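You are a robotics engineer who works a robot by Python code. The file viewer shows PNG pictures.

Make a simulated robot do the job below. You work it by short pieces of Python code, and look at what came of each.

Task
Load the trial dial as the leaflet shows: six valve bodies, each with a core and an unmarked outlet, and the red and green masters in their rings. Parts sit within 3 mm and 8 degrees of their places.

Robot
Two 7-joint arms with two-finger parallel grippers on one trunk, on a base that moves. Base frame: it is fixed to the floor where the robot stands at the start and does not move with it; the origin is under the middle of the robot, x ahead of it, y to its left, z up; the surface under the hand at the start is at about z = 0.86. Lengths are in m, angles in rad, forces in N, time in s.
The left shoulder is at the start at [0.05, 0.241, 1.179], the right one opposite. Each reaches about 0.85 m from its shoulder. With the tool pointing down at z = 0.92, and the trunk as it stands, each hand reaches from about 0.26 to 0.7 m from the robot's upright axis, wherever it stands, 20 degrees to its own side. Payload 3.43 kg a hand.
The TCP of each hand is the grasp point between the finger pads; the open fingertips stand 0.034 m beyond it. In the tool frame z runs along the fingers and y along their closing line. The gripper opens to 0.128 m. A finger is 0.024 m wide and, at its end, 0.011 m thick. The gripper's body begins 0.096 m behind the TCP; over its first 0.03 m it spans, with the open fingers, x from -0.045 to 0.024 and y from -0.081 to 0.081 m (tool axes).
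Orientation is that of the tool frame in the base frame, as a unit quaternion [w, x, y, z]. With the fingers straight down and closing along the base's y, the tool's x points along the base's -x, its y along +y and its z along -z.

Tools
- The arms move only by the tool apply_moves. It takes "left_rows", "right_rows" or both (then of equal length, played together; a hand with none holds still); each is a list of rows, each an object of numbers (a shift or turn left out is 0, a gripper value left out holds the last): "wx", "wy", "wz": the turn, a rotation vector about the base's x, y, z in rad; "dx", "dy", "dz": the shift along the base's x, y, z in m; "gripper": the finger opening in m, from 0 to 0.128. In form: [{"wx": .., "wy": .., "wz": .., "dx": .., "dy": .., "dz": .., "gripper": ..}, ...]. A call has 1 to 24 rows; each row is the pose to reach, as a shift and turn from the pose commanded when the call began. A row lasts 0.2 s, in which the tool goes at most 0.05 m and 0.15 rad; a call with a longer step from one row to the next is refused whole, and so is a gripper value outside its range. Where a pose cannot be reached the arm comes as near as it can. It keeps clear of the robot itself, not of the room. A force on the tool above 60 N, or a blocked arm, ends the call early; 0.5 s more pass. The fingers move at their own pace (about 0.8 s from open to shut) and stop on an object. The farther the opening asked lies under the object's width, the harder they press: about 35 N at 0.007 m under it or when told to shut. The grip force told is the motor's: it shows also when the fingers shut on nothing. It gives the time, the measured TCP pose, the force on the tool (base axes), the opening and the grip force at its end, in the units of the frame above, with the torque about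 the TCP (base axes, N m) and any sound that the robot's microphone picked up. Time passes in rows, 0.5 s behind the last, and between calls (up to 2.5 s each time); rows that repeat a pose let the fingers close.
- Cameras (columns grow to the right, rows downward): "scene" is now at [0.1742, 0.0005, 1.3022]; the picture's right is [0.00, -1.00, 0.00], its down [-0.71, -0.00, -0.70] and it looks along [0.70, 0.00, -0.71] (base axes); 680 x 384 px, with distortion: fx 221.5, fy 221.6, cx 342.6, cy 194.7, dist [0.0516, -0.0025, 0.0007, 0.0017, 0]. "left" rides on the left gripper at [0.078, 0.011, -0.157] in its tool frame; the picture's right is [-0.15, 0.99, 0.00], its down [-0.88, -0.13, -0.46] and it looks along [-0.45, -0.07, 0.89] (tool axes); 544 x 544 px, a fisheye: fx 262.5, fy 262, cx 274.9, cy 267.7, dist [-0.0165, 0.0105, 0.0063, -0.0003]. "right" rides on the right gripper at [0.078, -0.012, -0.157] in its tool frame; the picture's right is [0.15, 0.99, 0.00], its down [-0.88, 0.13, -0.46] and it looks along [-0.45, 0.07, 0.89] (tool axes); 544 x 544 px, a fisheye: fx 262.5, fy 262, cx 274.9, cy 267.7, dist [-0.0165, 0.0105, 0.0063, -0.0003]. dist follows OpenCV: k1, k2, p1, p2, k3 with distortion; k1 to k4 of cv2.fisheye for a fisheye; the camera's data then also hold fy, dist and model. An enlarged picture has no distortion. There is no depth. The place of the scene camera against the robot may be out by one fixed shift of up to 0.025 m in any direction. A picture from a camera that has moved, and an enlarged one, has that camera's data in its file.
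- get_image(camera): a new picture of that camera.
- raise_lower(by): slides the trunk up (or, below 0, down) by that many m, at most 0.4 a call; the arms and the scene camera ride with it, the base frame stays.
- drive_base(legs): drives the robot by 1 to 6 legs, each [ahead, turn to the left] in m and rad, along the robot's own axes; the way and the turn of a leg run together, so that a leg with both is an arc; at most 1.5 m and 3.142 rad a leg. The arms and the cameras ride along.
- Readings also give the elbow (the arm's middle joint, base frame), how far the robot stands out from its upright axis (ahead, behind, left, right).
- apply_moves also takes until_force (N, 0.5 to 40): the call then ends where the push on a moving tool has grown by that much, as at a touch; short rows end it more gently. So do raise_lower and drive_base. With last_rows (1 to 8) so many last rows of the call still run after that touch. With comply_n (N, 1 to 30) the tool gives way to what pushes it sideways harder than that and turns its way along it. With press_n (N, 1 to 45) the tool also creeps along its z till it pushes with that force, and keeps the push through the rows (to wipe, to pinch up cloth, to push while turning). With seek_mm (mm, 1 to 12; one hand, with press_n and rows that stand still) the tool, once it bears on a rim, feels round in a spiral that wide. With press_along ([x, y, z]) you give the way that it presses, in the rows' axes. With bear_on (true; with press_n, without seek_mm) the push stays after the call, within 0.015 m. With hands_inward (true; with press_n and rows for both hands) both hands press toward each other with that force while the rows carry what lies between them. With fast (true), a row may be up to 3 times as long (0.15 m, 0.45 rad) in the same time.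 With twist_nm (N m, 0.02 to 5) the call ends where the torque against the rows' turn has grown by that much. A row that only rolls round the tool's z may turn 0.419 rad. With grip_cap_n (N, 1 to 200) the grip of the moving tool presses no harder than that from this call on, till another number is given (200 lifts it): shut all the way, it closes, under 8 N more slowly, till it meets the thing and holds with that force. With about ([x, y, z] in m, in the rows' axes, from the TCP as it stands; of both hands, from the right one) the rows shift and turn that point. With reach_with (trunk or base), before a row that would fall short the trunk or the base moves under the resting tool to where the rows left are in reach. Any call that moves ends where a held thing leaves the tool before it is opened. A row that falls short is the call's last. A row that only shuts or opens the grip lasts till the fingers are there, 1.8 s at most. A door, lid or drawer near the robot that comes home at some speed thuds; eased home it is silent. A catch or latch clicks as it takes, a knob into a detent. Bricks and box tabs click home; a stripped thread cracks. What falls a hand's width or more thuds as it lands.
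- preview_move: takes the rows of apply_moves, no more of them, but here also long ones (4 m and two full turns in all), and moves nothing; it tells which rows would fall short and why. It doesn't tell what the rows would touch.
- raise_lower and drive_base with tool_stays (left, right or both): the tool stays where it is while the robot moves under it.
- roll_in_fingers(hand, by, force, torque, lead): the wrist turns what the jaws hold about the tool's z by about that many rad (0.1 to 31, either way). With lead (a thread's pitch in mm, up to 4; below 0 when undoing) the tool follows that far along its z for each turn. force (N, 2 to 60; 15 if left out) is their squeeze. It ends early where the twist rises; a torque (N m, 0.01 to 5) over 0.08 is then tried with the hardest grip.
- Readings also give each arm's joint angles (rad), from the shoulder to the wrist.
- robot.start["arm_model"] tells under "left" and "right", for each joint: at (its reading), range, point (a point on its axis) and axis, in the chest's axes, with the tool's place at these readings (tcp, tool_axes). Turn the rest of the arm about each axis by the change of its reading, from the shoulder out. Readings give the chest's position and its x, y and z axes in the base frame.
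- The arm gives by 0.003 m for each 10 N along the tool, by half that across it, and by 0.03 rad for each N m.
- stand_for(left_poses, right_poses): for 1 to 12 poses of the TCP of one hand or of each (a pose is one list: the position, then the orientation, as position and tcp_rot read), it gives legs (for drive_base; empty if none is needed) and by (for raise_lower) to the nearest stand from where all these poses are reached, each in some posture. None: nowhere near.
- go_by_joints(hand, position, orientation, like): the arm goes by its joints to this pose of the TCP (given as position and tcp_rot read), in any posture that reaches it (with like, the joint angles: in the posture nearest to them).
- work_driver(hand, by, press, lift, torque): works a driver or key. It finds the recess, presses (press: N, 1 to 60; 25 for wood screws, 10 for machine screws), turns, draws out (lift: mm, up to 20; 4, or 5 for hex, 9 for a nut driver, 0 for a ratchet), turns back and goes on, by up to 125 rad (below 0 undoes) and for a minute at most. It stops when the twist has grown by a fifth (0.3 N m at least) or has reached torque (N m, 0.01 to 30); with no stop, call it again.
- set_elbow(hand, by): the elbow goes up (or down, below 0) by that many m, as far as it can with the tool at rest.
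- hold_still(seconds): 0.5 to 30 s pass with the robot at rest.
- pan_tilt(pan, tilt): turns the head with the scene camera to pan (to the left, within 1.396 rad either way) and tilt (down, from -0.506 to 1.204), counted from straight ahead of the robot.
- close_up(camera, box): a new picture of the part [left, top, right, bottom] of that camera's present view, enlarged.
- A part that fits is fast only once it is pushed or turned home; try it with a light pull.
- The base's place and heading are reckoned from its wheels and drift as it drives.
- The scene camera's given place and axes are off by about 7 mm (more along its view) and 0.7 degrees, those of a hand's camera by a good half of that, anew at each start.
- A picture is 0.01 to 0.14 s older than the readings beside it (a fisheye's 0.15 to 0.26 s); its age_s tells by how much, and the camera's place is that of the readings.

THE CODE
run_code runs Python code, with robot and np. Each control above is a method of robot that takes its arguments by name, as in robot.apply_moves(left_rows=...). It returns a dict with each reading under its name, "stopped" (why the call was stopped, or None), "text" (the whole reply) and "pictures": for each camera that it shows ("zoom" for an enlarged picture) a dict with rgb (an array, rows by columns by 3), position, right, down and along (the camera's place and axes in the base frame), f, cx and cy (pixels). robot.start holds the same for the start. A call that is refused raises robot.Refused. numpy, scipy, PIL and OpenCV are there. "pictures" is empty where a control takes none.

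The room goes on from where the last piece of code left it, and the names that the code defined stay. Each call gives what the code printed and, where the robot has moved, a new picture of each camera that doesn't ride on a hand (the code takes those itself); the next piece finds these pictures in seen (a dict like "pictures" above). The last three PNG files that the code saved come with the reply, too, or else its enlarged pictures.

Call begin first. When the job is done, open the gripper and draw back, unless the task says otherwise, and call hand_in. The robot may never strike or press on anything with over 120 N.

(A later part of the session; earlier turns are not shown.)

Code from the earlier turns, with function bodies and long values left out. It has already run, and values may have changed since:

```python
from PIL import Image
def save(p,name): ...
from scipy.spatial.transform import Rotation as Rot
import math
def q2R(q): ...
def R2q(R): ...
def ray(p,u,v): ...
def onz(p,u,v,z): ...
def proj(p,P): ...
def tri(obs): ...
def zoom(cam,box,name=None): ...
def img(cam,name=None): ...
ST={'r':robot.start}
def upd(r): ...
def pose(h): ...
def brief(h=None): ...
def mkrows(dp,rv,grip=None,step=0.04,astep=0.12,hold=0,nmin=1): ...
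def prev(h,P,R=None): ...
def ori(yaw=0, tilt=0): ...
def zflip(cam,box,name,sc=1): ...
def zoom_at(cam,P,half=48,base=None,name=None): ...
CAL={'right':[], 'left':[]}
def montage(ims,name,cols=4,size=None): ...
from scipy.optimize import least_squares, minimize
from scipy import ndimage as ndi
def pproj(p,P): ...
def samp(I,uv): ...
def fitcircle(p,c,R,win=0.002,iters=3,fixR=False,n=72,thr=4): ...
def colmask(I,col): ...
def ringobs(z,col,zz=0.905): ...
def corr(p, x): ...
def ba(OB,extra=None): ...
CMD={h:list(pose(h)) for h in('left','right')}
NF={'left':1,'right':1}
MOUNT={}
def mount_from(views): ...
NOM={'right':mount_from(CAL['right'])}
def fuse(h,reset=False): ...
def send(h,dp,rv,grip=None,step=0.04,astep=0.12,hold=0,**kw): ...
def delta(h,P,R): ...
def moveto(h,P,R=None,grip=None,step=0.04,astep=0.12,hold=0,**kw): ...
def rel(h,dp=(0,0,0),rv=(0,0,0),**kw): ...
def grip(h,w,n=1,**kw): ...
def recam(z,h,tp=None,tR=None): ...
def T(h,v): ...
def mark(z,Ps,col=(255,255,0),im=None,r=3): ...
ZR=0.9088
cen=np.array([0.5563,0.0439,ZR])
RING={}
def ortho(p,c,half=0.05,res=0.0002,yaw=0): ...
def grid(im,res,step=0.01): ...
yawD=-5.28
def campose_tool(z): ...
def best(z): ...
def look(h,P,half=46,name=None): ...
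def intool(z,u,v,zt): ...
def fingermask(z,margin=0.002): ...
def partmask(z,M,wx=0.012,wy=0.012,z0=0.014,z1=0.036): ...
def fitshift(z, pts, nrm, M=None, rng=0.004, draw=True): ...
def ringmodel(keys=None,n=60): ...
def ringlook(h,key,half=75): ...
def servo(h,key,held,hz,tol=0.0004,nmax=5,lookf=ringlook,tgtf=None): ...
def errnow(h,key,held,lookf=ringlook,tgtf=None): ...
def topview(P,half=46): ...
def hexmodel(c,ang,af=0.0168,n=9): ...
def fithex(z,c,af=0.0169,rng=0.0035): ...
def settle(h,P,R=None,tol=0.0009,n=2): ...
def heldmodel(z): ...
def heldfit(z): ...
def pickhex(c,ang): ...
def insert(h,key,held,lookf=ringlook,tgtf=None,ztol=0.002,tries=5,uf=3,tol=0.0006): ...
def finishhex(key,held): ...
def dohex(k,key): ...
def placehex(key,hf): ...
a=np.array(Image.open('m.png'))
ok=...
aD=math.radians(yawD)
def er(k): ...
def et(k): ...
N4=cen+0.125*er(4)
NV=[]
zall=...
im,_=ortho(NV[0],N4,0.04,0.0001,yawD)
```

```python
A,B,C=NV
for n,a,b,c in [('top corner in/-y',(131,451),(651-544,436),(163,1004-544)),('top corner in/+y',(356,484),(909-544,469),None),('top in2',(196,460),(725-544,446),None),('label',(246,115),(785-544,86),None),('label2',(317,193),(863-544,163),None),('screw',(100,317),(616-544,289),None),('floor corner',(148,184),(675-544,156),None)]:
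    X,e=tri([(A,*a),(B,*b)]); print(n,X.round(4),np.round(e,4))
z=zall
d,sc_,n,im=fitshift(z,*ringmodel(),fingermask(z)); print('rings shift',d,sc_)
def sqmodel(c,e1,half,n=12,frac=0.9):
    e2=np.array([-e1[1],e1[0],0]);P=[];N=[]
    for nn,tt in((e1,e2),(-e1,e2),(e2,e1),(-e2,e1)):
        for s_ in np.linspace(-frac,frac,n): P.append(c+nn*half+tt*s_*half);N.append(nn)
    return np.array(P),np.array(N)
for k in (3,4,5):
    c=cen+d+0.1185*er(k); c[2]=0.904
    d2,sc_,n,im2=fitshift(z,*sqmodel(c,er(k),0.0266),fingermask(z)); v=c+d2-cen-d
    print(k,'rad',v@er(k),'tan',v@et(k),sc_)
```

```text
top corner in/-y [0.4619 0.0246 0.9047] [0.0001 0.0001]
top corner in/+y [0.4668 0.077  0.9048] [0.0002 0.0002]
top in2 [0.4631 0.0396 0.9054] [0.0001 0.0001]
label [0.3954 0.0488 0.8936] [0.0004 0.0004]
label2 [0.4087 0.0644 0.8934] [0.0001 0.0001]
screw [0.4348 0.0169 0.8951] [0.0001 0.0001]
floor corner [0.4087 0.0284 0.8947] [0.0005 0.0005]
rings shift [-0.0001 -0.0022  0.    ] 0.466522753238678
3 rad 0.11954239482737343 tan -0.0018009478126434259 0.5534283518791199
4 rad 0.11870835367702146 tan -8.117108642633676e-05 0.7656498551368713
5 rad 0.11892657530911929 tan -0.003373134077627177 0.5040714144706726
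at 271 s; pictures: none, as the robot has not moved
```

```python
moveto('right',[0.48,0.0,1.07],ori(20,0))
moveto('right',[0.50,-0.36,1.12],ori(0,0)); brief('right')
CMD['left']=list(pose('left')); NF['left']=1
moveto('left',[0.55,0.06,1.08],ori(0,0))
poses=[([0.55,0.05,1.03],0,0),([0.53,0.04,0.995],0,0),([0.58,0.07,1.06],0,0),([0.55,0.05,1.01],45,0),([0.555,0.03,1.01],90,0),([0.55,0.05,1.01],120,0),([0.55,0.05,1.01],30,0),([0.55,0.05,1.01],-45,0),([0.555,0.05,1.01],-90,0),([0.55,0.05,1.01],-30,0),([0.54,0.05,1.01],0,25),([0.56,0.05,1.01],0,-12)]
for P,y,t in poses:
    R=ori(y,t)
    tx=prev('left',P,R)
    if 'every row' not in tx: print(P,y,t,tx); continue
    moveto('left',P,R,hold=2); brief('left')
    b=img('left')
    z=zoom_at('left',cen,70,b); z['cp0'],z['cR0']=CMD['left']; CAL['left'].append(z)
montage(CAL['left'],'m.png',4,300)
```

```text
right [ 0.4987 -0.3598  1.1196] rv [ 0.1  0.1 -0.1] F [-0.3, 0.2, -0.6] T [-0.04, 0.03, 0.0] gap 0.1106 gf 0.0 j [ 1.91  1.27 -1.36  1.95 -1.26  2.01 -2.38] stop None
left [0.5504 0.0516 1.0276] rv [0.2 0.1 0.1] F [-0.3, 0.4, -0.2] T [0.01, -0.01, 0.07] gap 0.1282 gf 0.1 j [ 1.97  0.38 -1.77  1.78  1.92 -1.46  1.34] stop None
left [0.5297 0.0405 0.9948] rv [-0.3  0.  -0.5] F [0.3, 0.2, 0.0] T [0.03, 0.03, 0.01] gap 0.1282 gf 0.0 j [ 1.94  0.36 -1.81  1.86  1.87 -1.38  1.42] stop None
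left [0.5788 0.0674 1.0616] rv [-0.3  0.1 -0.6] F [-0.9, 0.2, 0.3] T [0.02, -0.07, 0.0] gap 0.1282 gf 0.1 j [ 2.01  0.4  -1.76  1.66  1.97 -1.53  1.2 ] stop None
left [0.5494 0.0505 1.0113] rv [ 0.4 -0.2 45. ] F [0.3, 0.0, -0.1] T [0.0, 0.0, 0.01] gap 0.1282 gf 0.1 j [ 2.02  0.35 -1.88  1.79  1.96 -1.36  2.11] stop None
left [0.5543 0.029  1.0099] rv [ 0.1 -0.1 90. ] F [-0.3, 0.1, 0.5] T [-0.01, -0.01, 0.01] gap 0.1282 gf 0.0 j [ 2.08  0.26 -1.96  1.73  2.04 -1.29  2.87] stop None
left [0.5489 0.0506 1.0105] rv [1.0e-01 1.0e-01 1.2e+02] F [-0.9, 0.1, 1.1] T [-0.02, 0.02, 0.01] gap 0.1282 gf 0.1 j [ 2.48  0.04 -2.45  1.79  2.59 -0.91  3.01] stop None
left [0.5491 0.0509 1.0111] rv [-0.2  0.  30.1] F [-0.1, -0.2, -0.5] T [0.0, 0.01, 0.0] gap 0.1282 gf 0.1 j [ 2.21  0.28 -2.1   1.79  2.14 -1.17  1.75] stop None
left [0.5487 0.0508 1.0108] rv [ -0.4   0.  -45.2] F [-0.3, -0.5, -0.2] T [0.01, 0.01, -0.01] gap 0.1282 gf 0.1 j [ 2.06  0.35 -1.93  1.79  2.   -1.31  0.52] stop None
left [0.554  0.0517 1.0107] rv [ -0.3  -0.1 -90.2] F [0.4, 0.0, 1.5] T [-0.03, -0.03, 0.01] gap 0.1282 gf 0.1 j [ 1.98  0.37 -1.84  1.78  1.92 -1.39 -0.25] stop None
left [0.5497 0.0485 1.0121] rv [  0.    0.2 -30. ] F [-0.8, 0.4, 0.8] T [-0.01, -0.01, 0.02] gap 0.1282 gf 0.1 j [ 2.08  0.33 -1.96  1.78  2.02 -1.3   0.77] stop None
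left [0.5408 0.0498 1.0106] rv [  0.2 -25.1   0.2] F [0.0, -0.2, -0.3] T [-0.01, 0.03, 0.01] gap 0.1282 gf 0.1 j [ 2.32  0.26 -2.1   2.18  1.58 -1.04  1.83] stop None
left [0.5591 0.0515 1.0101] rv [-0.2 12.1  0.1] F [0.0, -0.1, 0.2] T [0.0, -0.03, -0.03] gap 0.1282 gf 0.0 j [ 2.02  0.28 -1.98  1.55  2.22 -1.42  1.09] stop None
at 299 s; pictures: scene, m.png
```

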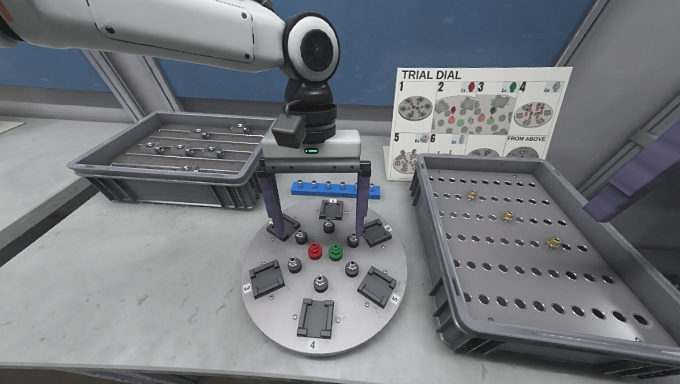

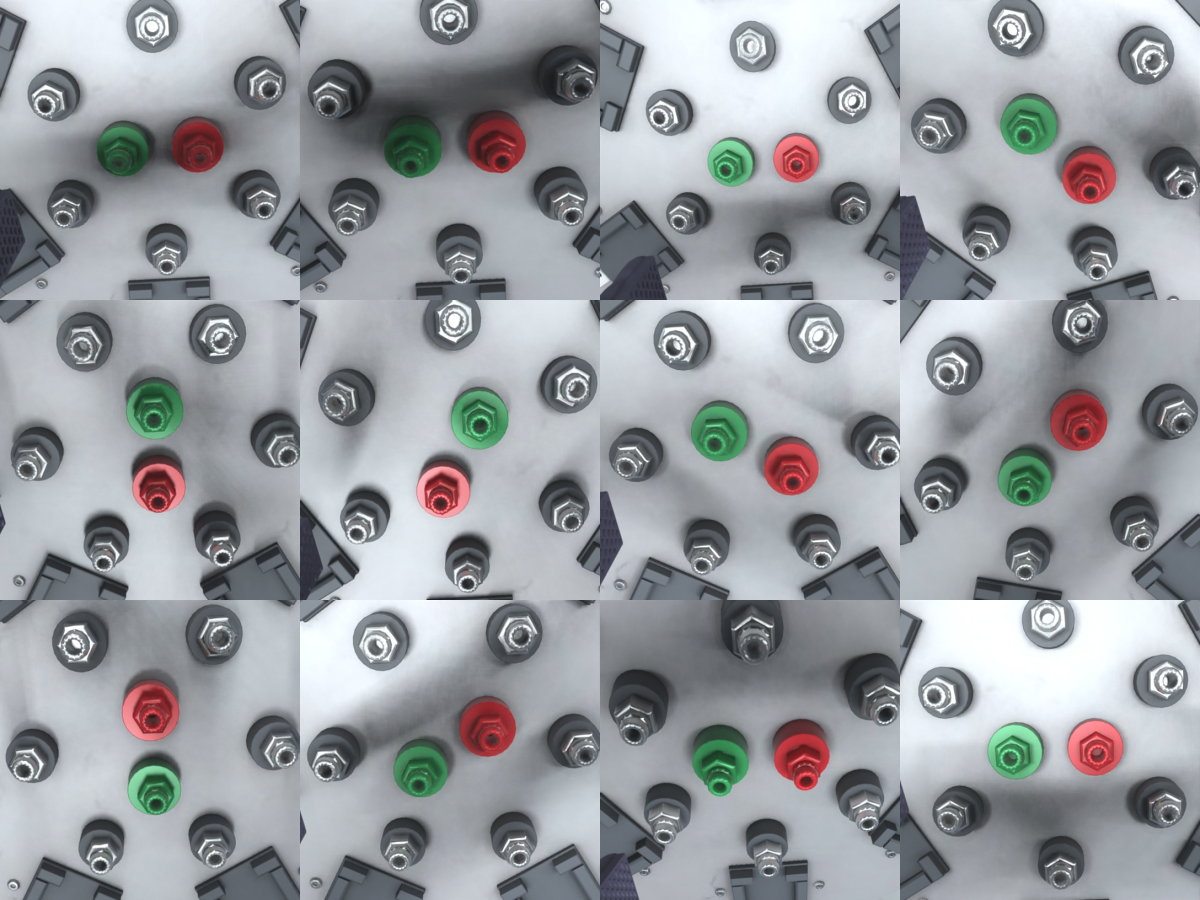

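```python
NOM['left']=mount_from(CAL['left']); MOUNT['left']=NOM['left']; print(NOM['left'][0])
LV=[]
for z in CAL['left']:
    q=dict(z); q['rp'],q['rR']=z['tp'],z['tR']; q['raw']={k:z[k] for k in('position','right','down','along')}; q['gap']=0.128
    LV.append(best(q))
def obsrings(z,rng):
    d,sc_,n,im=fitshift(z,*ringmodel(),None,rng); ob=[]
    for k in RING:
        uv=pproj(z,RING[k]+d)
        if not(45<uv[0]<499 and 45<uv[1]<499): continue
        P,N=ringmodel([k],72)
        d2,s2,n2,_=fitshift(z,P+d,N,None,0.0015)
        if s2>0.55: ob.append((k,pproj(z,RING[k]+d+d2)))
    return d,sc_,ob
def ba2(views,OBS):
    nv=len(views)
    def f(x):
        res=[]
        for i,(z,ob) in enumerate(zip(views,OBS)):
            q=corr(z,x[:6]); e=x[10+6*i:16+6*i]
            dR=Rot.from_rotvec(e[3:]); q['position']=z['tp']+e[:3]+dR.apply(q['position']-z['tp'])
            for k in('right','down','along'): q[k]=dR.apply(q[k])
            for k,uv in ob:
                P=cen+x[6:9]+(RING[k]-cen)*(1+x[9])
                res+=list((pproj(q,P)-uv)*np.linalg.norm(P-q['position'])/z['f']/0.00025)
            res+=list(e[:3]/0.0005)+list(e[3:]/0.002)
        res+=list(x[:3]/0.003)+list(x[3:6]/0.006)+list(x[6:9]/0.002)+[x[9]/0.004]
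        return np.array(res)
    s=least_squares(f,np.zeros(10+6*nv),x_scale=0.001,loss='soft_l1',f_scale=2)
    return s,np.sqrt(np.diag(np.linalg.inv(s.jac.T@s.jac)))
for it in range(2):
    O=[obsrings(z,0.007 if it==0 else 0.003) for z in LV]
    print([(tuple((o[0][:2]*1000).round(1).tolist()),round(o[1],2),len(o[2])) for o in O])
    sl,sd=ba2(LV,[o[2] for o in O]); print(sl.x[:10].round(4),sd[:10].round(4),np.sqrt(np.mean(sl.fun**2)))
    MOUNT['left']=(MOUNT['left'][0]+sl.x[:3],Rot.from_rotvec(sl.x[3:6])*MOUNT['left'][1])
    LV=[best(z) for z in LV]
print(MOUNT['left'][0])
moveto('left',[0.56,0.10,1.05],ori(0,0),hold=1)
grip('left',0.025); z=look('left',T('left',[0,0,0.03]),48); g=z['gap']
im=mark(z,[T('left',[sx*0.012,sy*(g/2+d),0.034])-CMD['left'][0]+z['tp'] for sx in(-1,1) for sy in(-1,1) for d in (0,0.011)])
Image.fromarray(im).resize((1088,1088),Image.BICUBIC).save('f1.png')
```

```text
[ 0.07766334  0.01170876 -0.1576915 ]
[((-3.9, 3.3), 0.57, 7), ((-3.1, 3.0), 0.6, 6), ((-4.8, 3.2), 0.59, 8), ((-4.9, -0.2), 0.61, 7), ((-3.8, -4.1), 0.58, 7), ((-2.0, -4.3), 0.63, 7), ((-5.2, 0.4), 0.61, 7), ((-0.7, 3.7), 0.69, 7), ((2.1, 2.6), 0.7, 7), ((-1.5, 3.4), 0.69, 7), ((-2.6, 4.2), 0.53, 7), ((-2.5, 4.0), 0.64, 7)]
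[-0.0012 -0.0036 -0.0003 -0.0007 -0.0052 -0.0002 -0.0007 -0.      0.0005
 -0.0013] [0.0006 0.0006 0.0013 0.0022 0.0022 0.0008 0.0002 0.0002 0.0011 0.0036] 0.49976015805866075
[((-0.5, 0.4), 0.71, 8), ((-0.2, -0.3), 0.66, 6), ((-1.4, 0.1), 0.74, 8), ((-0.4, -0.2), 0.73, 7), ((-0.8, -0.7), 0.73, 7), ((-0.8, -0.0), 0.77, 7), ((-1.0, -0.5), 0.76, 7), ((-1.1, -0.7), 0.72, 7), ((-1.2, -0.2), 0.71, 7), ((-0.8, -1.0), 0.71, 7), ((0.2, 0.8), 0.65, 7), ((0.4, 0.8), 0.74, 7)]
[ 0.0001 -0.0003 -0.0001 -0.0012 -0.0007 -0.0002 -0.0007 -0.      0.0007
 -0.0014] [0.0006 0.0006 0.0013 0.0022 0.0021 0.0008 0.0002 0.0002 0.0011 0.0036] 0.501801236758562
[ 0.0766073   0.00780553 -0.15805375]
at 302 s; pictures: scene, f1.png
```

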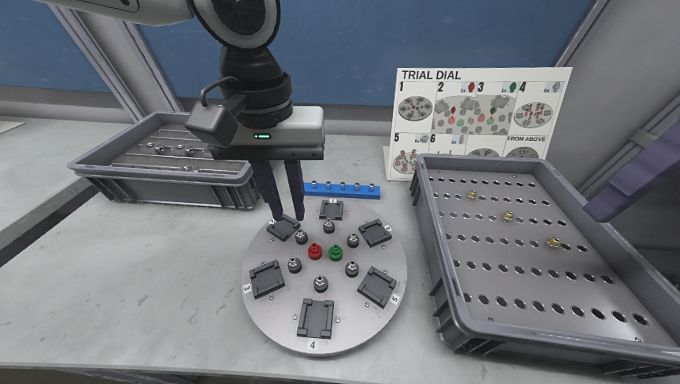

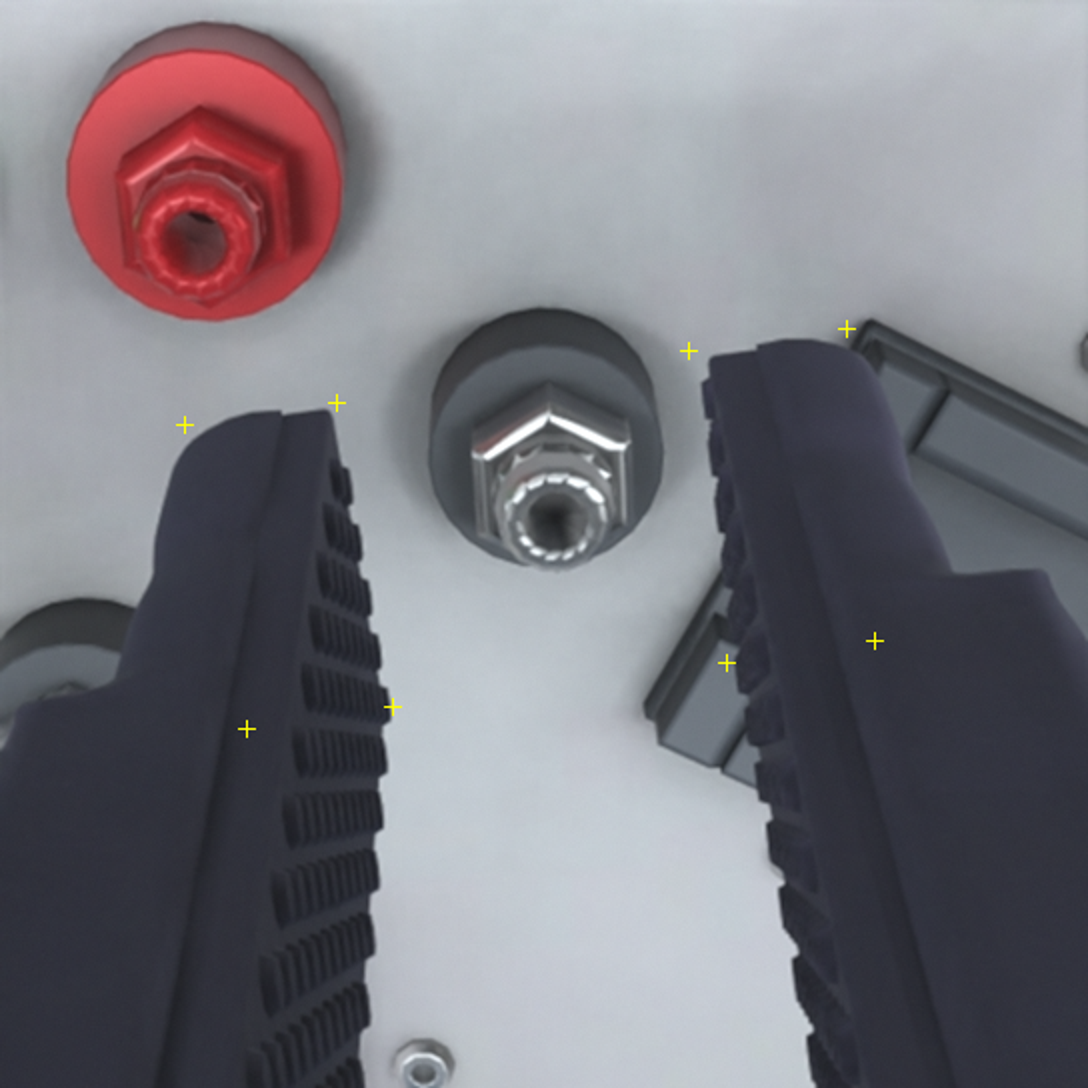

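```python
moveto('left',[0.60,0.2,1.10],ori(0,0),grip=0.128)
print(prev('left',[0.76,0.40,1.10],ori(0,15)))
moveto('left',[0.76,0.42,1.10],ori(0,15),hold=1); brief('left')
ta=look('left',[0.83,0.38,0.93],125,'z1.png')
img('left','l.png')
print(prev('left',[0.79,0.31,1.10],ori(0,15)))
moveto('left',[0.79,0.33,1.10],ori(0,15),hold=1); brief('left')
tb=look('left',[0.83,0.38,0.93],125,'z2.png')
```

```text
every row is in reach
left [0.7609 0.4192 1.1005] rv [ -0.1 -15.1  -0.2] F [-0.7, 1.0, 0.2] T [0.0, 0.02, -0.03] gap 0.128 gf 0.1 j [ 2.07  0.76 -2.05  0.95  1.9  -1.43  0.13] stop None
every row is in reach
left [0.7901 0.3287 1.099 ] rv [ -0.1 -15.1  -0.2] F [0.1, 0.5, 0.6] T [0.0, -0.01, 0.01] gap 0.128 gf 0.0 j [ 2.03  0.57 -2.02  0.91  1.92 -1.41  0.27] stop None
at 306 s; pictures: scene, z1.png, l.png, z2.png
```

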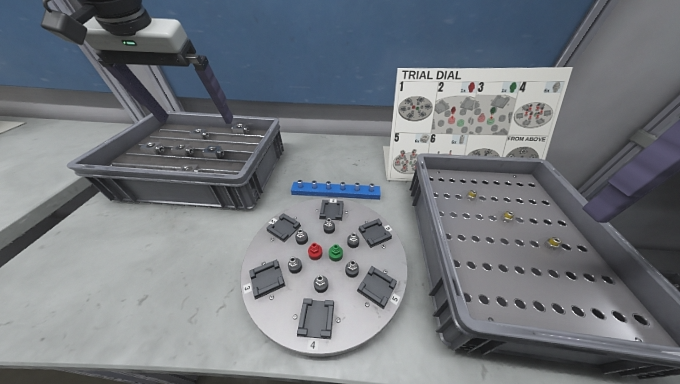

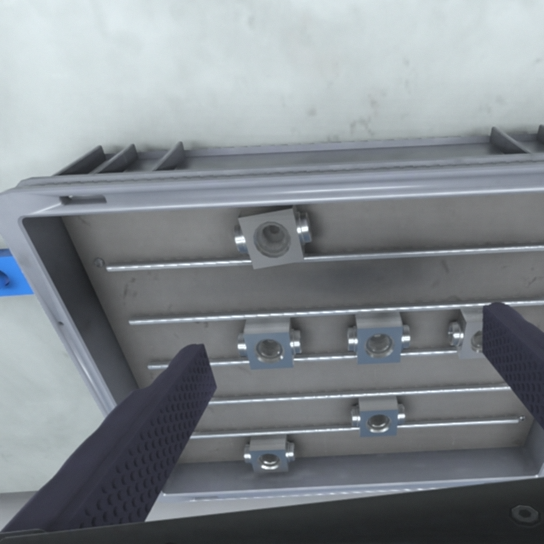

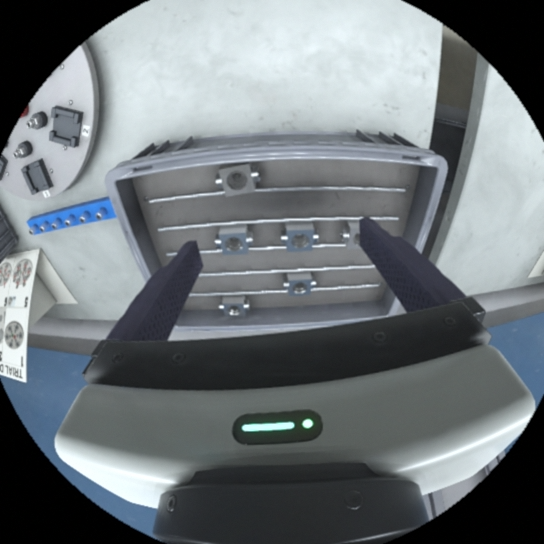

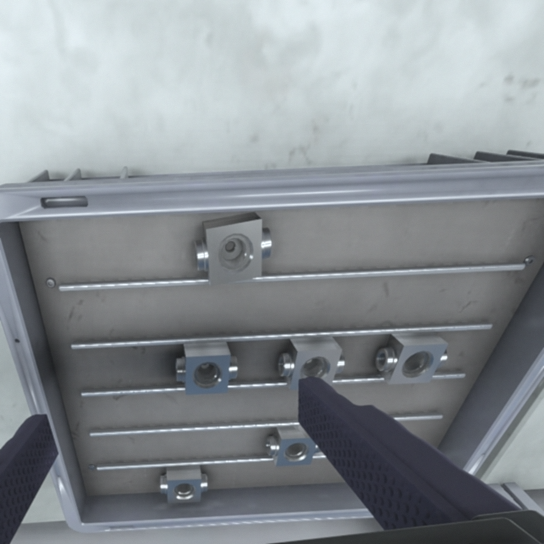

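```python
B0={}
for n,a,b in [('b1',(272,239),(235,252)),('b2',(269,350),(207,375)),('b3',(379,346),(314,370)),('b5',(379,423),(296,452)),('b6',(269,461),(184,492)),
              ('b1c1',(239,218),(205,229)),('b1c2',(292,209),(262,219)),('b1c3',(304,261),(261,276)),('b1c4',(253,269),(211,284)),
              ('screw',(100,263),(51,283)),('rail1 end',(106,268),(59,288)),('rail2 end',(129,323),(71,347)),('rail3 end',(148,368),(81,395)),('slot',(61,200),(42,203)),('slot2',(106,198),(88,202)),('far corner',(165,497),(78,530))]:
    X,e=tri([(ta,*a),(tb,*b)]); print(n,X.round(4),np.round(e,4)); B0[n]=X
zt=np.mean([B0[k][2] for k in('b1','b2','b3','b5','b6')])
B0['b4']=onz(tb,417,364,zt); print('b4',B0['b4'])
for uv in[(150,213),(300,205),(450,197)]: print('rim inner',onz(tb,*uv,B0['slot'][2]).round(4))
for uv in[(200,524),(330,515)]: print('far rim',onz(tb,*uv,B0['slot'][2]).round(4))
zoom('left',[185,150,275,240],'z1.png')
zoom('left',[265,215,365,315],'z2.png')
```

```text
b1 [0.7527 0.381  0.9662] [0.0003 0.0003]
b2 [0.8391 0.3569 0.964 ] [0.0001 0.0001]
b3 [0.8494 0.4413 0.9641] [0.0006 0.0006]
b5 [0.9377 0.4344 0.9629] [0.0006 0.0006]
b6 [0.9704 0.3233 0.9649] [0. 0.]
b1c1 [0.7379 0.3636 0.9626] [0.0004 0.0004]
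b1c2 [0.7367 0.3974 0.9665] [0.0001 0.0001]
b1c3 [0.7705 0.3978 0.9656] [0.0006 0.0006]
b1c4 [0.7689 0.3643 0.9693] [0.0005 0.0005]
screw [0.759  0.255  0.9444] [0.0003 0.0003]
rail1 end [0.7609 0.261  0.9508] [0. 0.]
rail2 end [0.8052 0.2557 0.9508] [0.0003 0.0003]
rail3 end [0.8493 0.2504 0.9503] [0.0005 0.0005]
slot [0.7071 0.2749 0.9812] [0.0001 0.0001]
slot2 [0.7102 0.2995 0.9811] [0.0003 0.0003]
far corner [1.0109 0.1997 0.9636] [0.0006 0.0006]
b4 [0.85690175 0.52191241 0.96443656]
rim inner [0.7207 0.332  0.9812]
rim inner [0.7295 0.415  0.9812]
rim inner [0.7384 0.4983 0.9812]
far rim [1.0046 0.335  0.9812]
far rim [1.0163 0.4701 0.9812]
at 306 s; pictures: z1.png, z2.png
```

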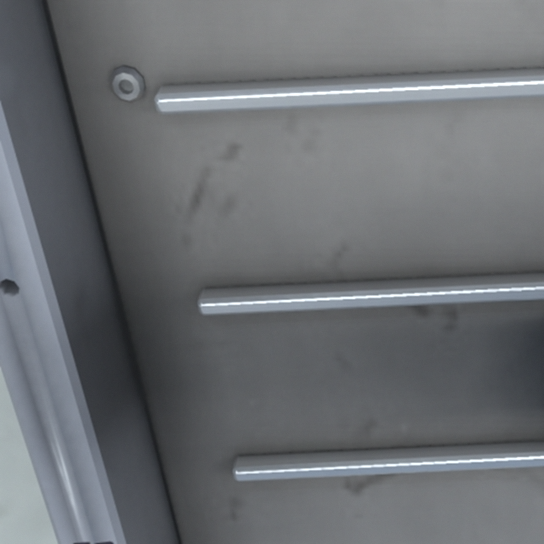

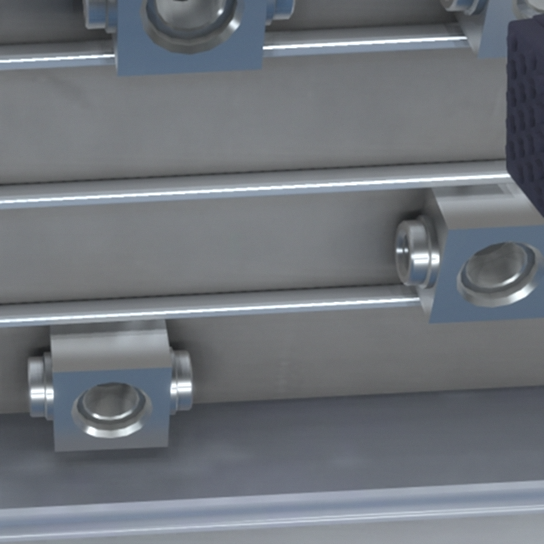

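```python
AM=robot.start['arm_model']
def fk(h,q):
    m=AM[h]; R=np.eye(3); t=np.zeros(3); pts=[]
    for i in range(7):
        p=np.array(m['point'][i]); Ri=Rot.from_rotvec(np.array(m['axis'][i])/np.linalg.norm(m['axis'][i])*(q[i]-m['at'][i])).as_matrix()
        pts.append(R@p+t)
        t=R@(p-Ri@p)+t; R=R@Ri
    return R@np.array(m['tcp'])+t, R@np.array(m['tool_axes']).T, pts
r=ST['r']; p_,R_,pts=fk('left',r['left_joint angles']); print(p_+r['chest position'],r['left_position'])
rg=np.array(AM['left']['range'])
for j4 in(0.035,0.2,0.4,0.6,0.9):
    q=np.array(AM['left']['at']); q[3]=j4; pts=fk('left',q)[2]; print(j4,np.linalg.norm(pts[5]-pts[1]).round(4))
def ik(h,P,R,base,q0,zc=1.179):
    Rb=Rot.from_euler('z',base[2],degrees=True); Pl=Rb.inv().apply(np.array(P)-[base[0],base[1],zc]); Rl=(Rb.inv()*R)
    rg=np.array(AM[h]['range']); q0=np.clip(q0,rg[:,0]+.02,rg[:,1]-.02)
    def f(q):
        p,Rm,_=fk(h,q); return np.r_[(p-Pl)*10,(Rot.from_matrix(Rm)*Rl.inv()).as_rotvec(),0.003*(q-q0)]
    s=least_squares(f,q0,bounds=(rg[:,0]+.01,rg[:,1]-.01)); return s.x,np.linalg.norm(s.fun[:3])/10,np.linalg.norm(s.fun[3:6])
NEST={k:np.r_[(cen+0.1185*er(k))[:2],0.905] for k in range(1,7)}
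q0=np.array([2.0,0.8,-1.9,1.3,1.9,-1.4,0.5])
for base in [(0.155,0.2,-50),(0.16,0.22,-65),(0.17,0.25,-80)]:
    print(base)
    for k in('b1','b2','b3','b4','b5','b6'):
        q,e,ea=ik('left',[B0[k][0],B0[k][1],0.99],ori(-6,0),base,q0); print(' ',k,q.round(2),round(e,4),round(ea,3))
    for k in NEST:
        y=(yawD+60*(k-1)+90+135)%180-135
        q,e,ea=ik('left',NEST[k]+[0,0,0.036],ori(y,0),base,q0); print(' ',k,round(y),q.round(2),round(e,4),round(ea,3))
```

```text
[0.78932392 0.32954766 1.09940502] [0.7901, 0.3287, 1.099]
0.035 0.6105
0.2 0.6108
0.4 0.6057
0.6 0.5945
0.9 0.5667
(0.155, 0.2, -50)
  b1 [ 1.89  1.95 -1.62  1.89  1.53 -1.84  0.71] 0.0 0.0
  b2 [ 1.98  1.7  -1.78  1.51  1.51 -1.77  0.58] 0.0 0.0
  b3 [ 1.92  1.8  -1.66  1.38  1.45 -1.8   0.34] 0.0 0.0
  b4 [ 1.85  1.84 -1.56  1.18  1.39 -1.8   0.09] 0.0 0.0
  b5 [ 2.07  1.44 -1.99  0.78  1.56 -1.66  0.09] 0.0 0.0
  b6 [ 1.87  1.11 -2.05  0.51  1.81 -1.59  0.14] 0.0 0.0
  1 -95 [ 1.9   0.95 -2.01  1.78  1.73 -1.37 -0.02] 0.0 0.0
  2 -35 [ 1.98  1.32 -2.03  2.22  1.61 -1.46  1.13] 0.0 0.0
  3 25 [ 2.24  1.08 -2.31  2.5   1.71 -1.28  2.58] 0.0025 0.059
  4 -95 [ 1.93  0.64 -1.93  2.36  1.68 -1.27  0.86] 0.0 0.0
  5 -35 [ 1.93  0.47 -2.    1.9   1.81 -1.23  1.58] 0.0 0.0
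  6 25 [ 1.96  0.56 -2.13  1.63  1.9  -1.22  2.23] 0.0 0.0
(0.16, 0.22, -65)
  b1 [ 1.74  2.36 -1.45  1.97  1.55 -1.84  0.63] 0.0 0.0
  b2 [ 1.78  2.09 -1.5   1.62  1.48 -1.82  0.54] 0.0 0.0
  b3 [ 1.67  2.19 -1.43  1.46  1.49 -1.78  0.29] 0.0 0.0
  b4 [ 1.55  2.23 -1.41  1.23  1.53 -1.71  0.03] 0.0 0.0
  b5 [ 1.74  1.86 -1.44  0.94  1.35 -1.77  0.08] 0.0 0.0
  b6 [ 2.03  1.62 -1.77  0.83  1.38 -1.74  0.23] 0.0 0.0
  1 -95 [ 1.97  1.36 -2.03  1.98  1.62 -1.48  0.08] 0.0 0.0
  2 -35 [ 1.9   1.76 -1.88  2.38  1.54 -1.63  1.15] 0.0 0.0
  3 25 [ 2.47  1.41 -2.56  2.5   1.8  -1.49  2.56] 0.0101 0.234
  4 -95 [ 2.02  0.88 -2.04  2.5   1.66 -1.28  1.01] 0.0007 0.016
  5 -35 [ 1.97  0.78 -2.04  2.09  1.73 -1.27  1.74] 0.0 0.0
  6 25 [ 2.01  0.94 -2.14  1.86  1.76 -1.31  2.38] 0.0 0.0
(0.17, 0.25, -80)
  b1 [ 1.69  2.56 -1.42  1.85  1.55 -2.    0.58] 0.0105 0.191
  b2 [ 1.61  2.47 -1.42  1.66  1.56 -1.75  0.49] 0.0 0.0
  b3 [ 1.51  2.55 -1.44  1.47  1.61 -1.67  0.22] 0.0 0.0
  b4 [ 1.14  2.56 -1.71  1.21  2.05 -1.36 -0.13] 0.0 0.0
  b5 [ 1.45  2.23 -1.44  0.98  1.61 -1.64  0.04] 0.0 0.0
  b6 [ 1.59  1.99 -1.38  0.94  1.44 -1.73  0.23] 0.0 0.0
  1 -95 [ 1.89  1.76 -1.86  2.12  1.53 -1.63  0.11] 0.0 0.0
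  2 -35 [ 1.79  2.16 -1.72  2.49  1.53 -1.69  1.12] 0.0 0.0
  3 25 [ 2.58  2.02 -2.48  2.5   1.76 -2.    2.61] 0.0161 0.365
  4 -95 [ 2.22  1.03 -2.29  2.5   1.79 -1.28  1.03] 0.0062 0.146
  5 -35 [ 1.99  1.1  -2.06  2.23  1.65 -1.37  1.86] 0.0 0.0
  6 25 [ 1.99  1.34 -2.05  2.01  1.63 -1.47  2.47] 0.0 0.0
at 306 s; pictures: none, as the robot has not moved
```

```python
moveto('left',[0.65,0.30,1.12],ori(0,0))
print(prev('left',[0.47,0.22,1.10],ori(0,-22)), prev('right',[0.47,-0.22,1.10],ori(0,-22)))
moveto('left',[0.47,0.22,1.10],ori(0,-22),hold=1)
moveto('right',[0.47,-0.22,1.10],ori(0,-22),hold=1); brief()
pa=recam(img('left','l.png'),'left'); pb=recam(img('right','r.png'),'right')
```

```text
every row is in reach every row is in reach
left [0.4691 0.2202 1.0994] rv [-0.1 22.1  0. ] F [0.6, 0.2, 0.3] T [0.0, -0.03, -0.02] gap 0.128 gf 0.0 j [ 2.31  0.8  -2.06  1.87  2.38 -1.74  0.94] stop None
right [ 0.4686 -0.2198  1.1008] rv [ 0.1 21.9  0. ] F [-0.4, 0.1, -0.8] T [-0.03, -0.01, -0.01] gap 0.1106 gf 0.1 j [ 2.03  0.86 -1.69  1.87 -0.88  1.89 -2.05] stop None
at 311 s; pictures: scene, l.png, r.png
```

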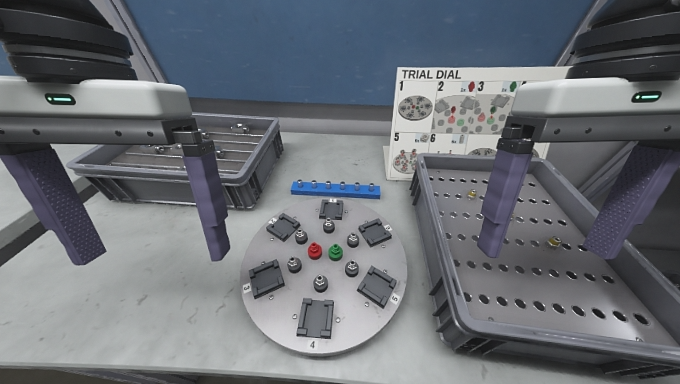

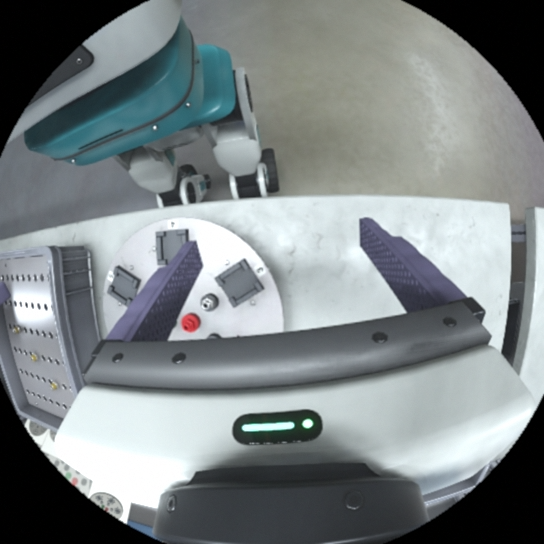

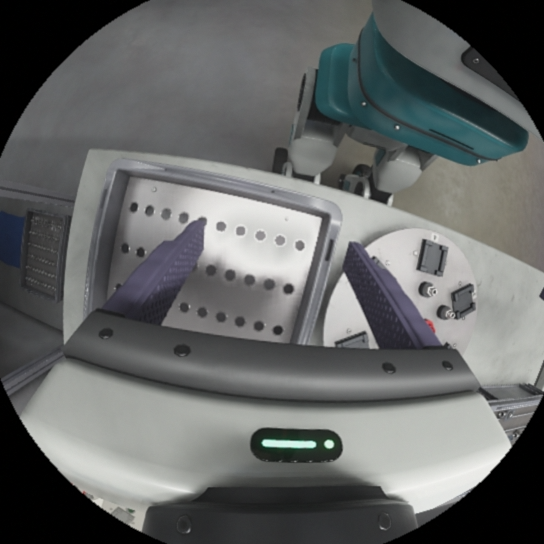

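```python
print('screw L',tri([(pa,155,128),(pb,479,162)]))
print('screw R',tri([(pa,73,162),(pb,398,127)]))
print('slot',tri([(pa,123,132),(pb,474,146)]), tri([(pa,78,148),(pb,429,130)]))
print('teal upper corner',tri([(pa,167,60),(pb,526,135)]), tri([(pa,27,140),(pb,382,60)]))
for zz in(0.80,0.83,0.86):
    print(zz,[onz(pa,*uv,zz).round(3)[:2].tolist() for uv in[(80,165),(160,140),(190,128),(203,100),(200,70)]])
print('hip',[[onz(pa,*uv,zz).round(3)[:2].tolist() for uv in[(228,112),(234,60)]] for zz in(0.5,0.6,0.7)])
for uv in[(100,215),(200,202),(300,196),(400,197),(505,203)]: print('edge',onz(pa,*uv,0.86).round(3))
print(ST['r']['robot x, y, heading'],ST['r']['chest position'])
```

```text
screw L (array([0.28192141, 0.07792434, 0.98294114]), [0.0009718364568067061, 0.0009718364568067286])
screw R (array([ 0.28091854, -0.07667839,  0.98356389]), [0.0009924811983495756, 0.0009924811983493954])
slot (array([0.2799158 , 0.04031139, 1.00711166]), [0.0034879047480654416, 0.0034879047480653787]) (array([ 0.27969574, -0.04098195,  1.00691063]), [0.0018583098308536453, 0.0018583098308536203])
teal upper corner (array([0.2347301 , 0.12629938, 1.0505915 ]), [0.002425277494739158, 0.0024252774947391325]) (array([ 0.23680755, -0.12869394,  1.0466348 ]), [0.004493820452835365, 0.004493820452835364])
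0.8 [[0.189, -0.24], [0.204, -0.005], [0.196, 0.065], [0.134, 0.096], [0.045, 0.093]]
0.83 [[0.206, -0.211], [0.22, 0.01], [0.212, 0.075], [0.154, 0.105], [0.071, 0.101]]
0.86 [[0.223, -0.181], [0.236, 0.025], [0.229, 0.085], [0.175, 0.113], [0.097, 0.11]]
hip [[[0.002, 0.095], [-0.227, 0.135]], [[0.061, 0.112], [-0.138, 0.147]], [[0.12, 0.13], [-0.05, 0.159]]]
edge [ 0.347 -0.125  0.86 ]
edge [0.371 0.092 0.86 ]
edge [0.387 0.256 0.86 ]
edge [0.405 0.426 0.86 ]
edge [0.425 0.689 0.86 ]
[0.141, -0.0029, 0.002] [0.1394, -0.0014, 1.1796]
at 311 s; pictures: none, as the robot has not moved
```

```python
moveto('left',[0.52,0.28,1.12],ori(0,0)); moveto('right',[0.46,-0.33,1.12],ori(0,0))
def resync():
    for h in('left','right'): CMD[h]=list(pose(h)); NF[h]=1
def drive(legs):
    r=upd(robot.drive_base(legs=legs)); print('drive',r['stopped'],r['robot x, y, heading'],r['chest position']); resync(); return r
r=drive([[-0.05,0],[0,-math.pi/2]])
if not r['stopped']: r=drive([[-0.305,0],[0,math.radians(40)]])
brief()
pa=recam(img('left','l.png'),'left')
```

```text
drive None [0.0916, -0.003, -1.581] [0.0894, 0.0002, 1.1803]
drive None [0.0908, 0.3029, -0.874] [0.0915, 0.3052, 1.1814]
left [0.5518 0.195  1.1202] rv [ -0.1  -0.2 -49.9] F [0.3, -0.3, -0.1] T [0.02, -0.02, 0.01] gap 0.128 gf 0.1 j [ 2.44  1.01 -2.05  1.95  2.08 -1.68  0.86] stop None
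right [ 0.0445 -0.1525  1.1186] rv [  0.   -0.1 -50.1] F [0.1, -0.2, 0.6] T [-0.02, 0.02, 0.0] gap 0.1106 gf 0.0 j [ 2.16  1.3  -1.6   2.12 -1.13  1.94 -2.24] stop None
at 322 s; pictures: scene, l.png
```

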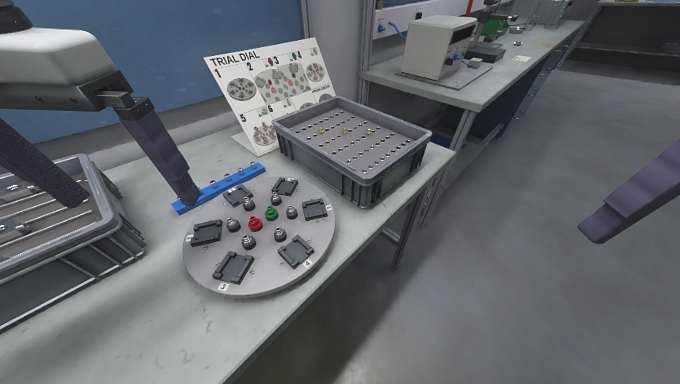

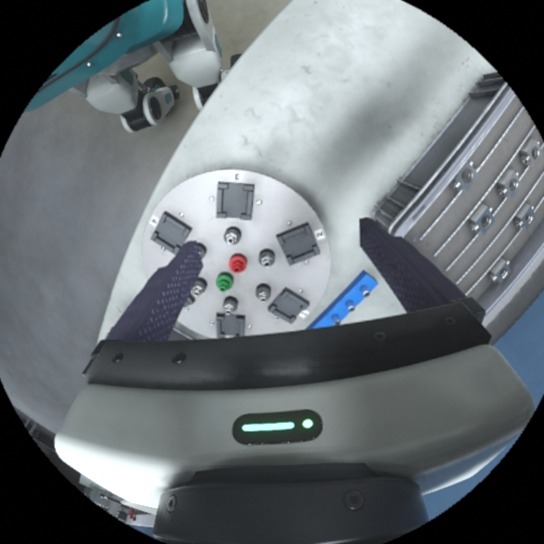

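```python
print('red',onz(pa,238,264,0.915),'green',onz(pa,224,282,0.915), RING['r'],RING['g'])
for uv in[(118,272),(170,160),(230,72)]: print('edge',onz(pa,*uv,0.86).round(3))
d0=onz(pa,238,264,0.915)-RING['r']
if np.linalg.norm(d0[:2])<0.025:
    r=drive([[0.115,0]]); brief('left')
    pa=recam(img('left','l.png'),'left')
```

```text
red [0.55652334 0.07310467 0.915     ] green [0.55215455 0.03179184 0.915     ] [0.55819867 0.06486222 0.9088    ] [0.55432329 0.02278536 0.9088    ]
edge [ 0.352 -0.106  0.86 ]
edge [0.374 0.153 0.86 ]
edge [0.389 0.324 0.86 ]
drive None [0.1638, 0.2148, -0.875] [0.1678, 0.2131, 1.1813]
left [0.6279 0.1027 1.1179] rv [  0.1   0.1 -49.9] F [-0.5, -0.5, -0.3] T [0.09, 0.07, 0.02] gap 0.128 gf 0.1 j [ 2.44  1.01 -2.05  1.95  2.08 -1.68  0.86] stop None
at 323 s; pictures: scene, l.png
```

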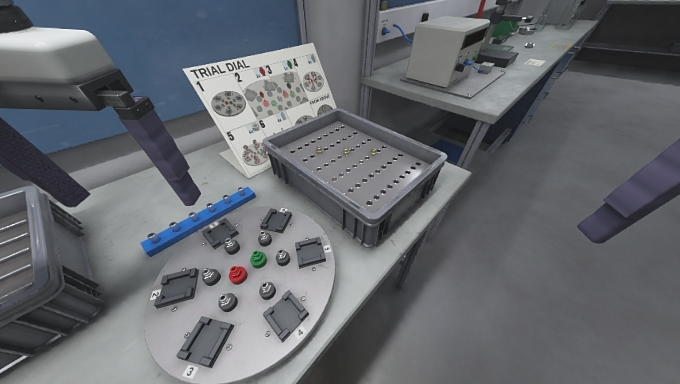

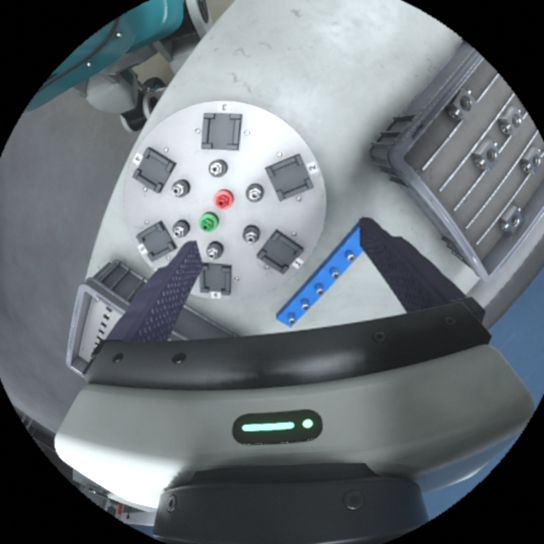

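```python
def setdial(c,yaw):
    global cen,yawD,aD
    cen=np.array([c[0],c[1],ZR]); yawD=yaw; aD=math.radians(yaw)
    for k in range(1,7): RING[k]=cen+0.0644*er(k); NEST[k]=np.r_[(cen+0.1185*er(k))[:2],0.905]
    RING['r']=cen+0.0211*et(1); RING['g']=cen-0.0211*et(1)
def relocal(h,views):
    res=[]
    for P,y in views:
        moveto(h,P,ori(y,0),grip=0.128,hold=1)
        z=look(h,cen,85)
        if not res:
            mr=ndi.binary_opening(colmask(z['rgb'],'r'),iterations=2); mg=ndi.binary_opening(colmask(z['rgb'],'g'),iterations=2)
            a=onz(z,*ndi.center_of_mass(mr)[::-1],ZR+0.002); b=onz(z,*ndi.center_of_mass(mg)[::-1],ZR+0.002)
            setdial((a+b)/2,yawD)
        d,sc_,ob=obsrings(z,0.004)
        Pm=np.array([RING[k]-cen for k,uv in ob])[:,:2]; Po=np.array([onz(z,*uv,ZR) for k,uv in ob])[:,:2]
        a=Pm-Pm.mean(0); b=Po-Po.mean(0); th=math.atan2((a[:,0]*b[:,1]-a[:,1]*b[:,0]).sum(),(a*b).sum())
        Rm=np.array([[math.cos(th),-math.sin(th)],[math.sin(th),math.cos(th)]]); c=Po.mean(0)-Rm@Pm.mean(0)
        print('  dial',c.round(4),round(yawD+math.degrees(th),2),len(ob),round(sc_,2),'scale',round(np.linalg.norm(b)/np.linalg.norm(a),4))
        res.append([c[0],c[1],yawD+math.degrees(th)])
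    m=np.mean(res,0); setdial(m[:2],m[2]); print(cen,yawD)
relocal('left',[([0.58,0.03,1.04],-50),([0.58,0.05,1.02],-10),([0.56,0.02,1.02],-90)])
moveto('left',[0.62,0.12,1.08],ori(-30,0))
moveto('left',[0.85,0.38,1.08],ori(-6,0),hold=1); brief('left')
v1=look('left',[0.753,0.385,0.965],46); v2=look('left',[0.845,0.40,0.965],80)
moveto('left',[0.915,0.355,1.06],ori(-6,0),hold=1); brief('left')
v3=look('left',[0.839,0.36,0.965],46); v4=look('left',[0.95,0.38,0.965],85)
montage([v1,v2,v3,v4],'m.png',2)
```

```text
resync left [-3.1  3.7  0.6] [-0.  -0.  -0.1]
  dial [0.5543 0.0484] -4.64 8 0.65 scale 1.0
  dial [0.5546 0.0489] -2.89 2 0.45 scale 0.9955
  dial [0.5549 0.0476] -4.59 8 0.64 scale 1.0009
[0.55457836 0.04827789 0.9088    ] -4.041640227253811
left [0.849  0.3821 1.0805] rv [-0.2  0.2 -6.1] F [-0.3, -0.2, 0.0] T [-0.02, -0.01, 0.01] gap 0.128 gf 0.1 j [ 2.09  1.63 -1.64  1.43  1.47 -2.01  0.54] stop None
left [0.9152 0.3579 1.0585] rv [-0.2  0.2 -6.1] F [0.8, 0.7, 0.1] T [-0.02, 0.0, -0.01] gap 0.128 gf 0.0 j [ 1.98  1.42 -1.7   1.08  1.49 -1.85  0.41] stop None
at 335 s; pictures: scene, m.png
```

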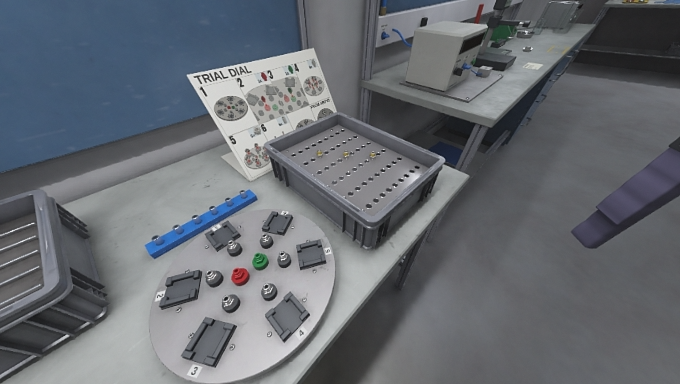

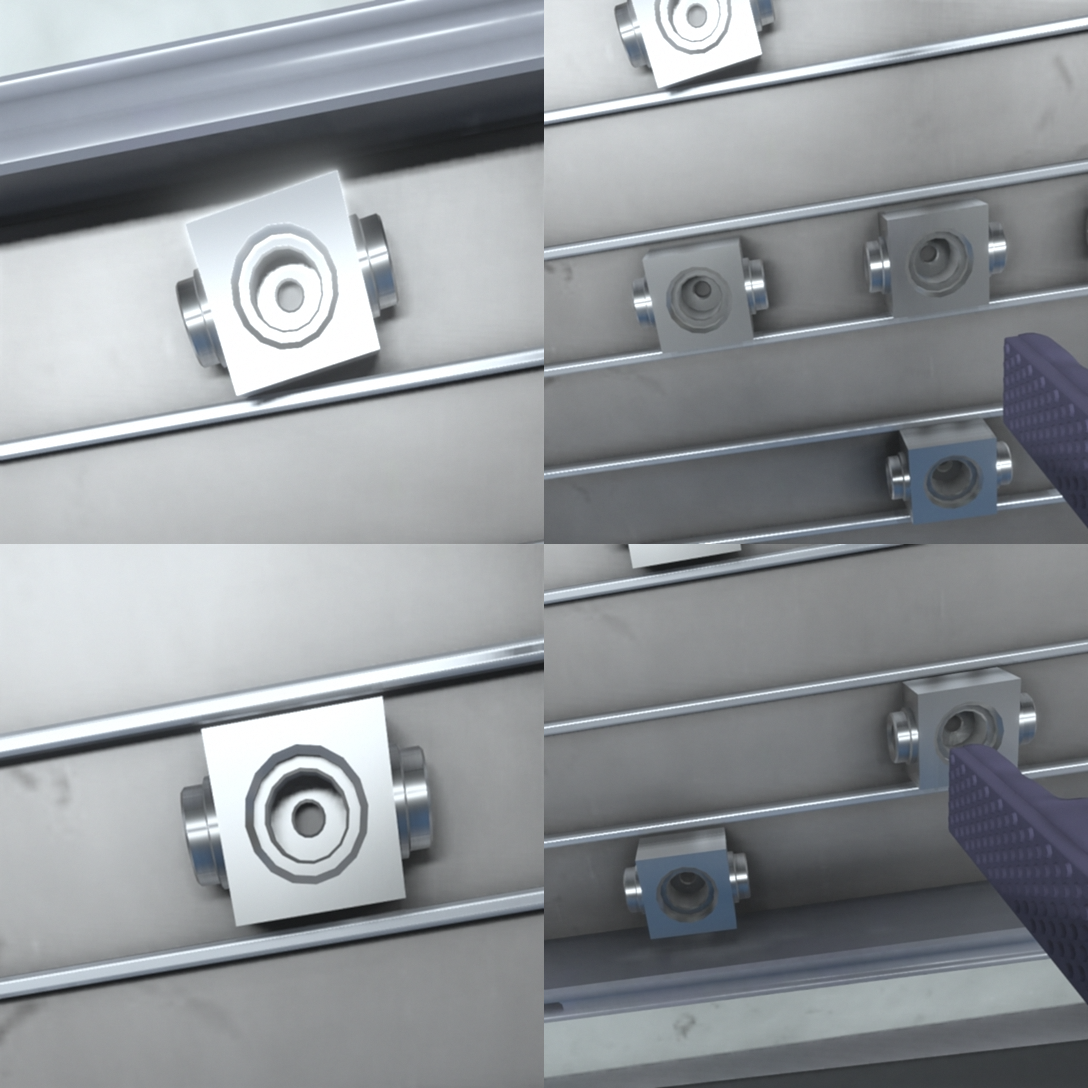

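```python
setdial([0.5546,0.048],-4.62)
for n,a,b in [('b2 c1',(644-544,262),(202,729-544)),('b2 c2',(741-544,249),(382,697-544)),('b2 c3',(753-544,341),(405,897-544)),('b2 c4',(663-544,352),(236,925-544)),('bottom hole',(702-544,290),(308,818-544))]:
    X,e=tri([(v2,*a),(v3,*b)]); print(n,X.round(4),np.round(e,4))
ZB=0.965
o1,_=ortho(v3,[0.834,0.362,ZB],0.035,0.0001,-6); 
o2,_=ortho(v1,[0.748,0.384,ZB],0.035,0.0001,-6)
montage([grid(o1,0.0001,0.005),grid(o2,0.0001,0.005)],'o.png',2)
```

```text
b2 c1 [0.8157 0.352  0.9667] [0.0013 0.0013]
b2 c2 [0.8195 0.3856 0.9691] [0.001 0.001]
b2 c3 [0.8525 0.3819 0.9672] [0.0014 0.0014]
b2 c4 [0.8493 0.3481 0.9629] [0.0013 0.0013]
bottom hole [0.8342 0.3667 0.9469] [0.0014 0.0014]
at 335 s; pictures: o.png
```

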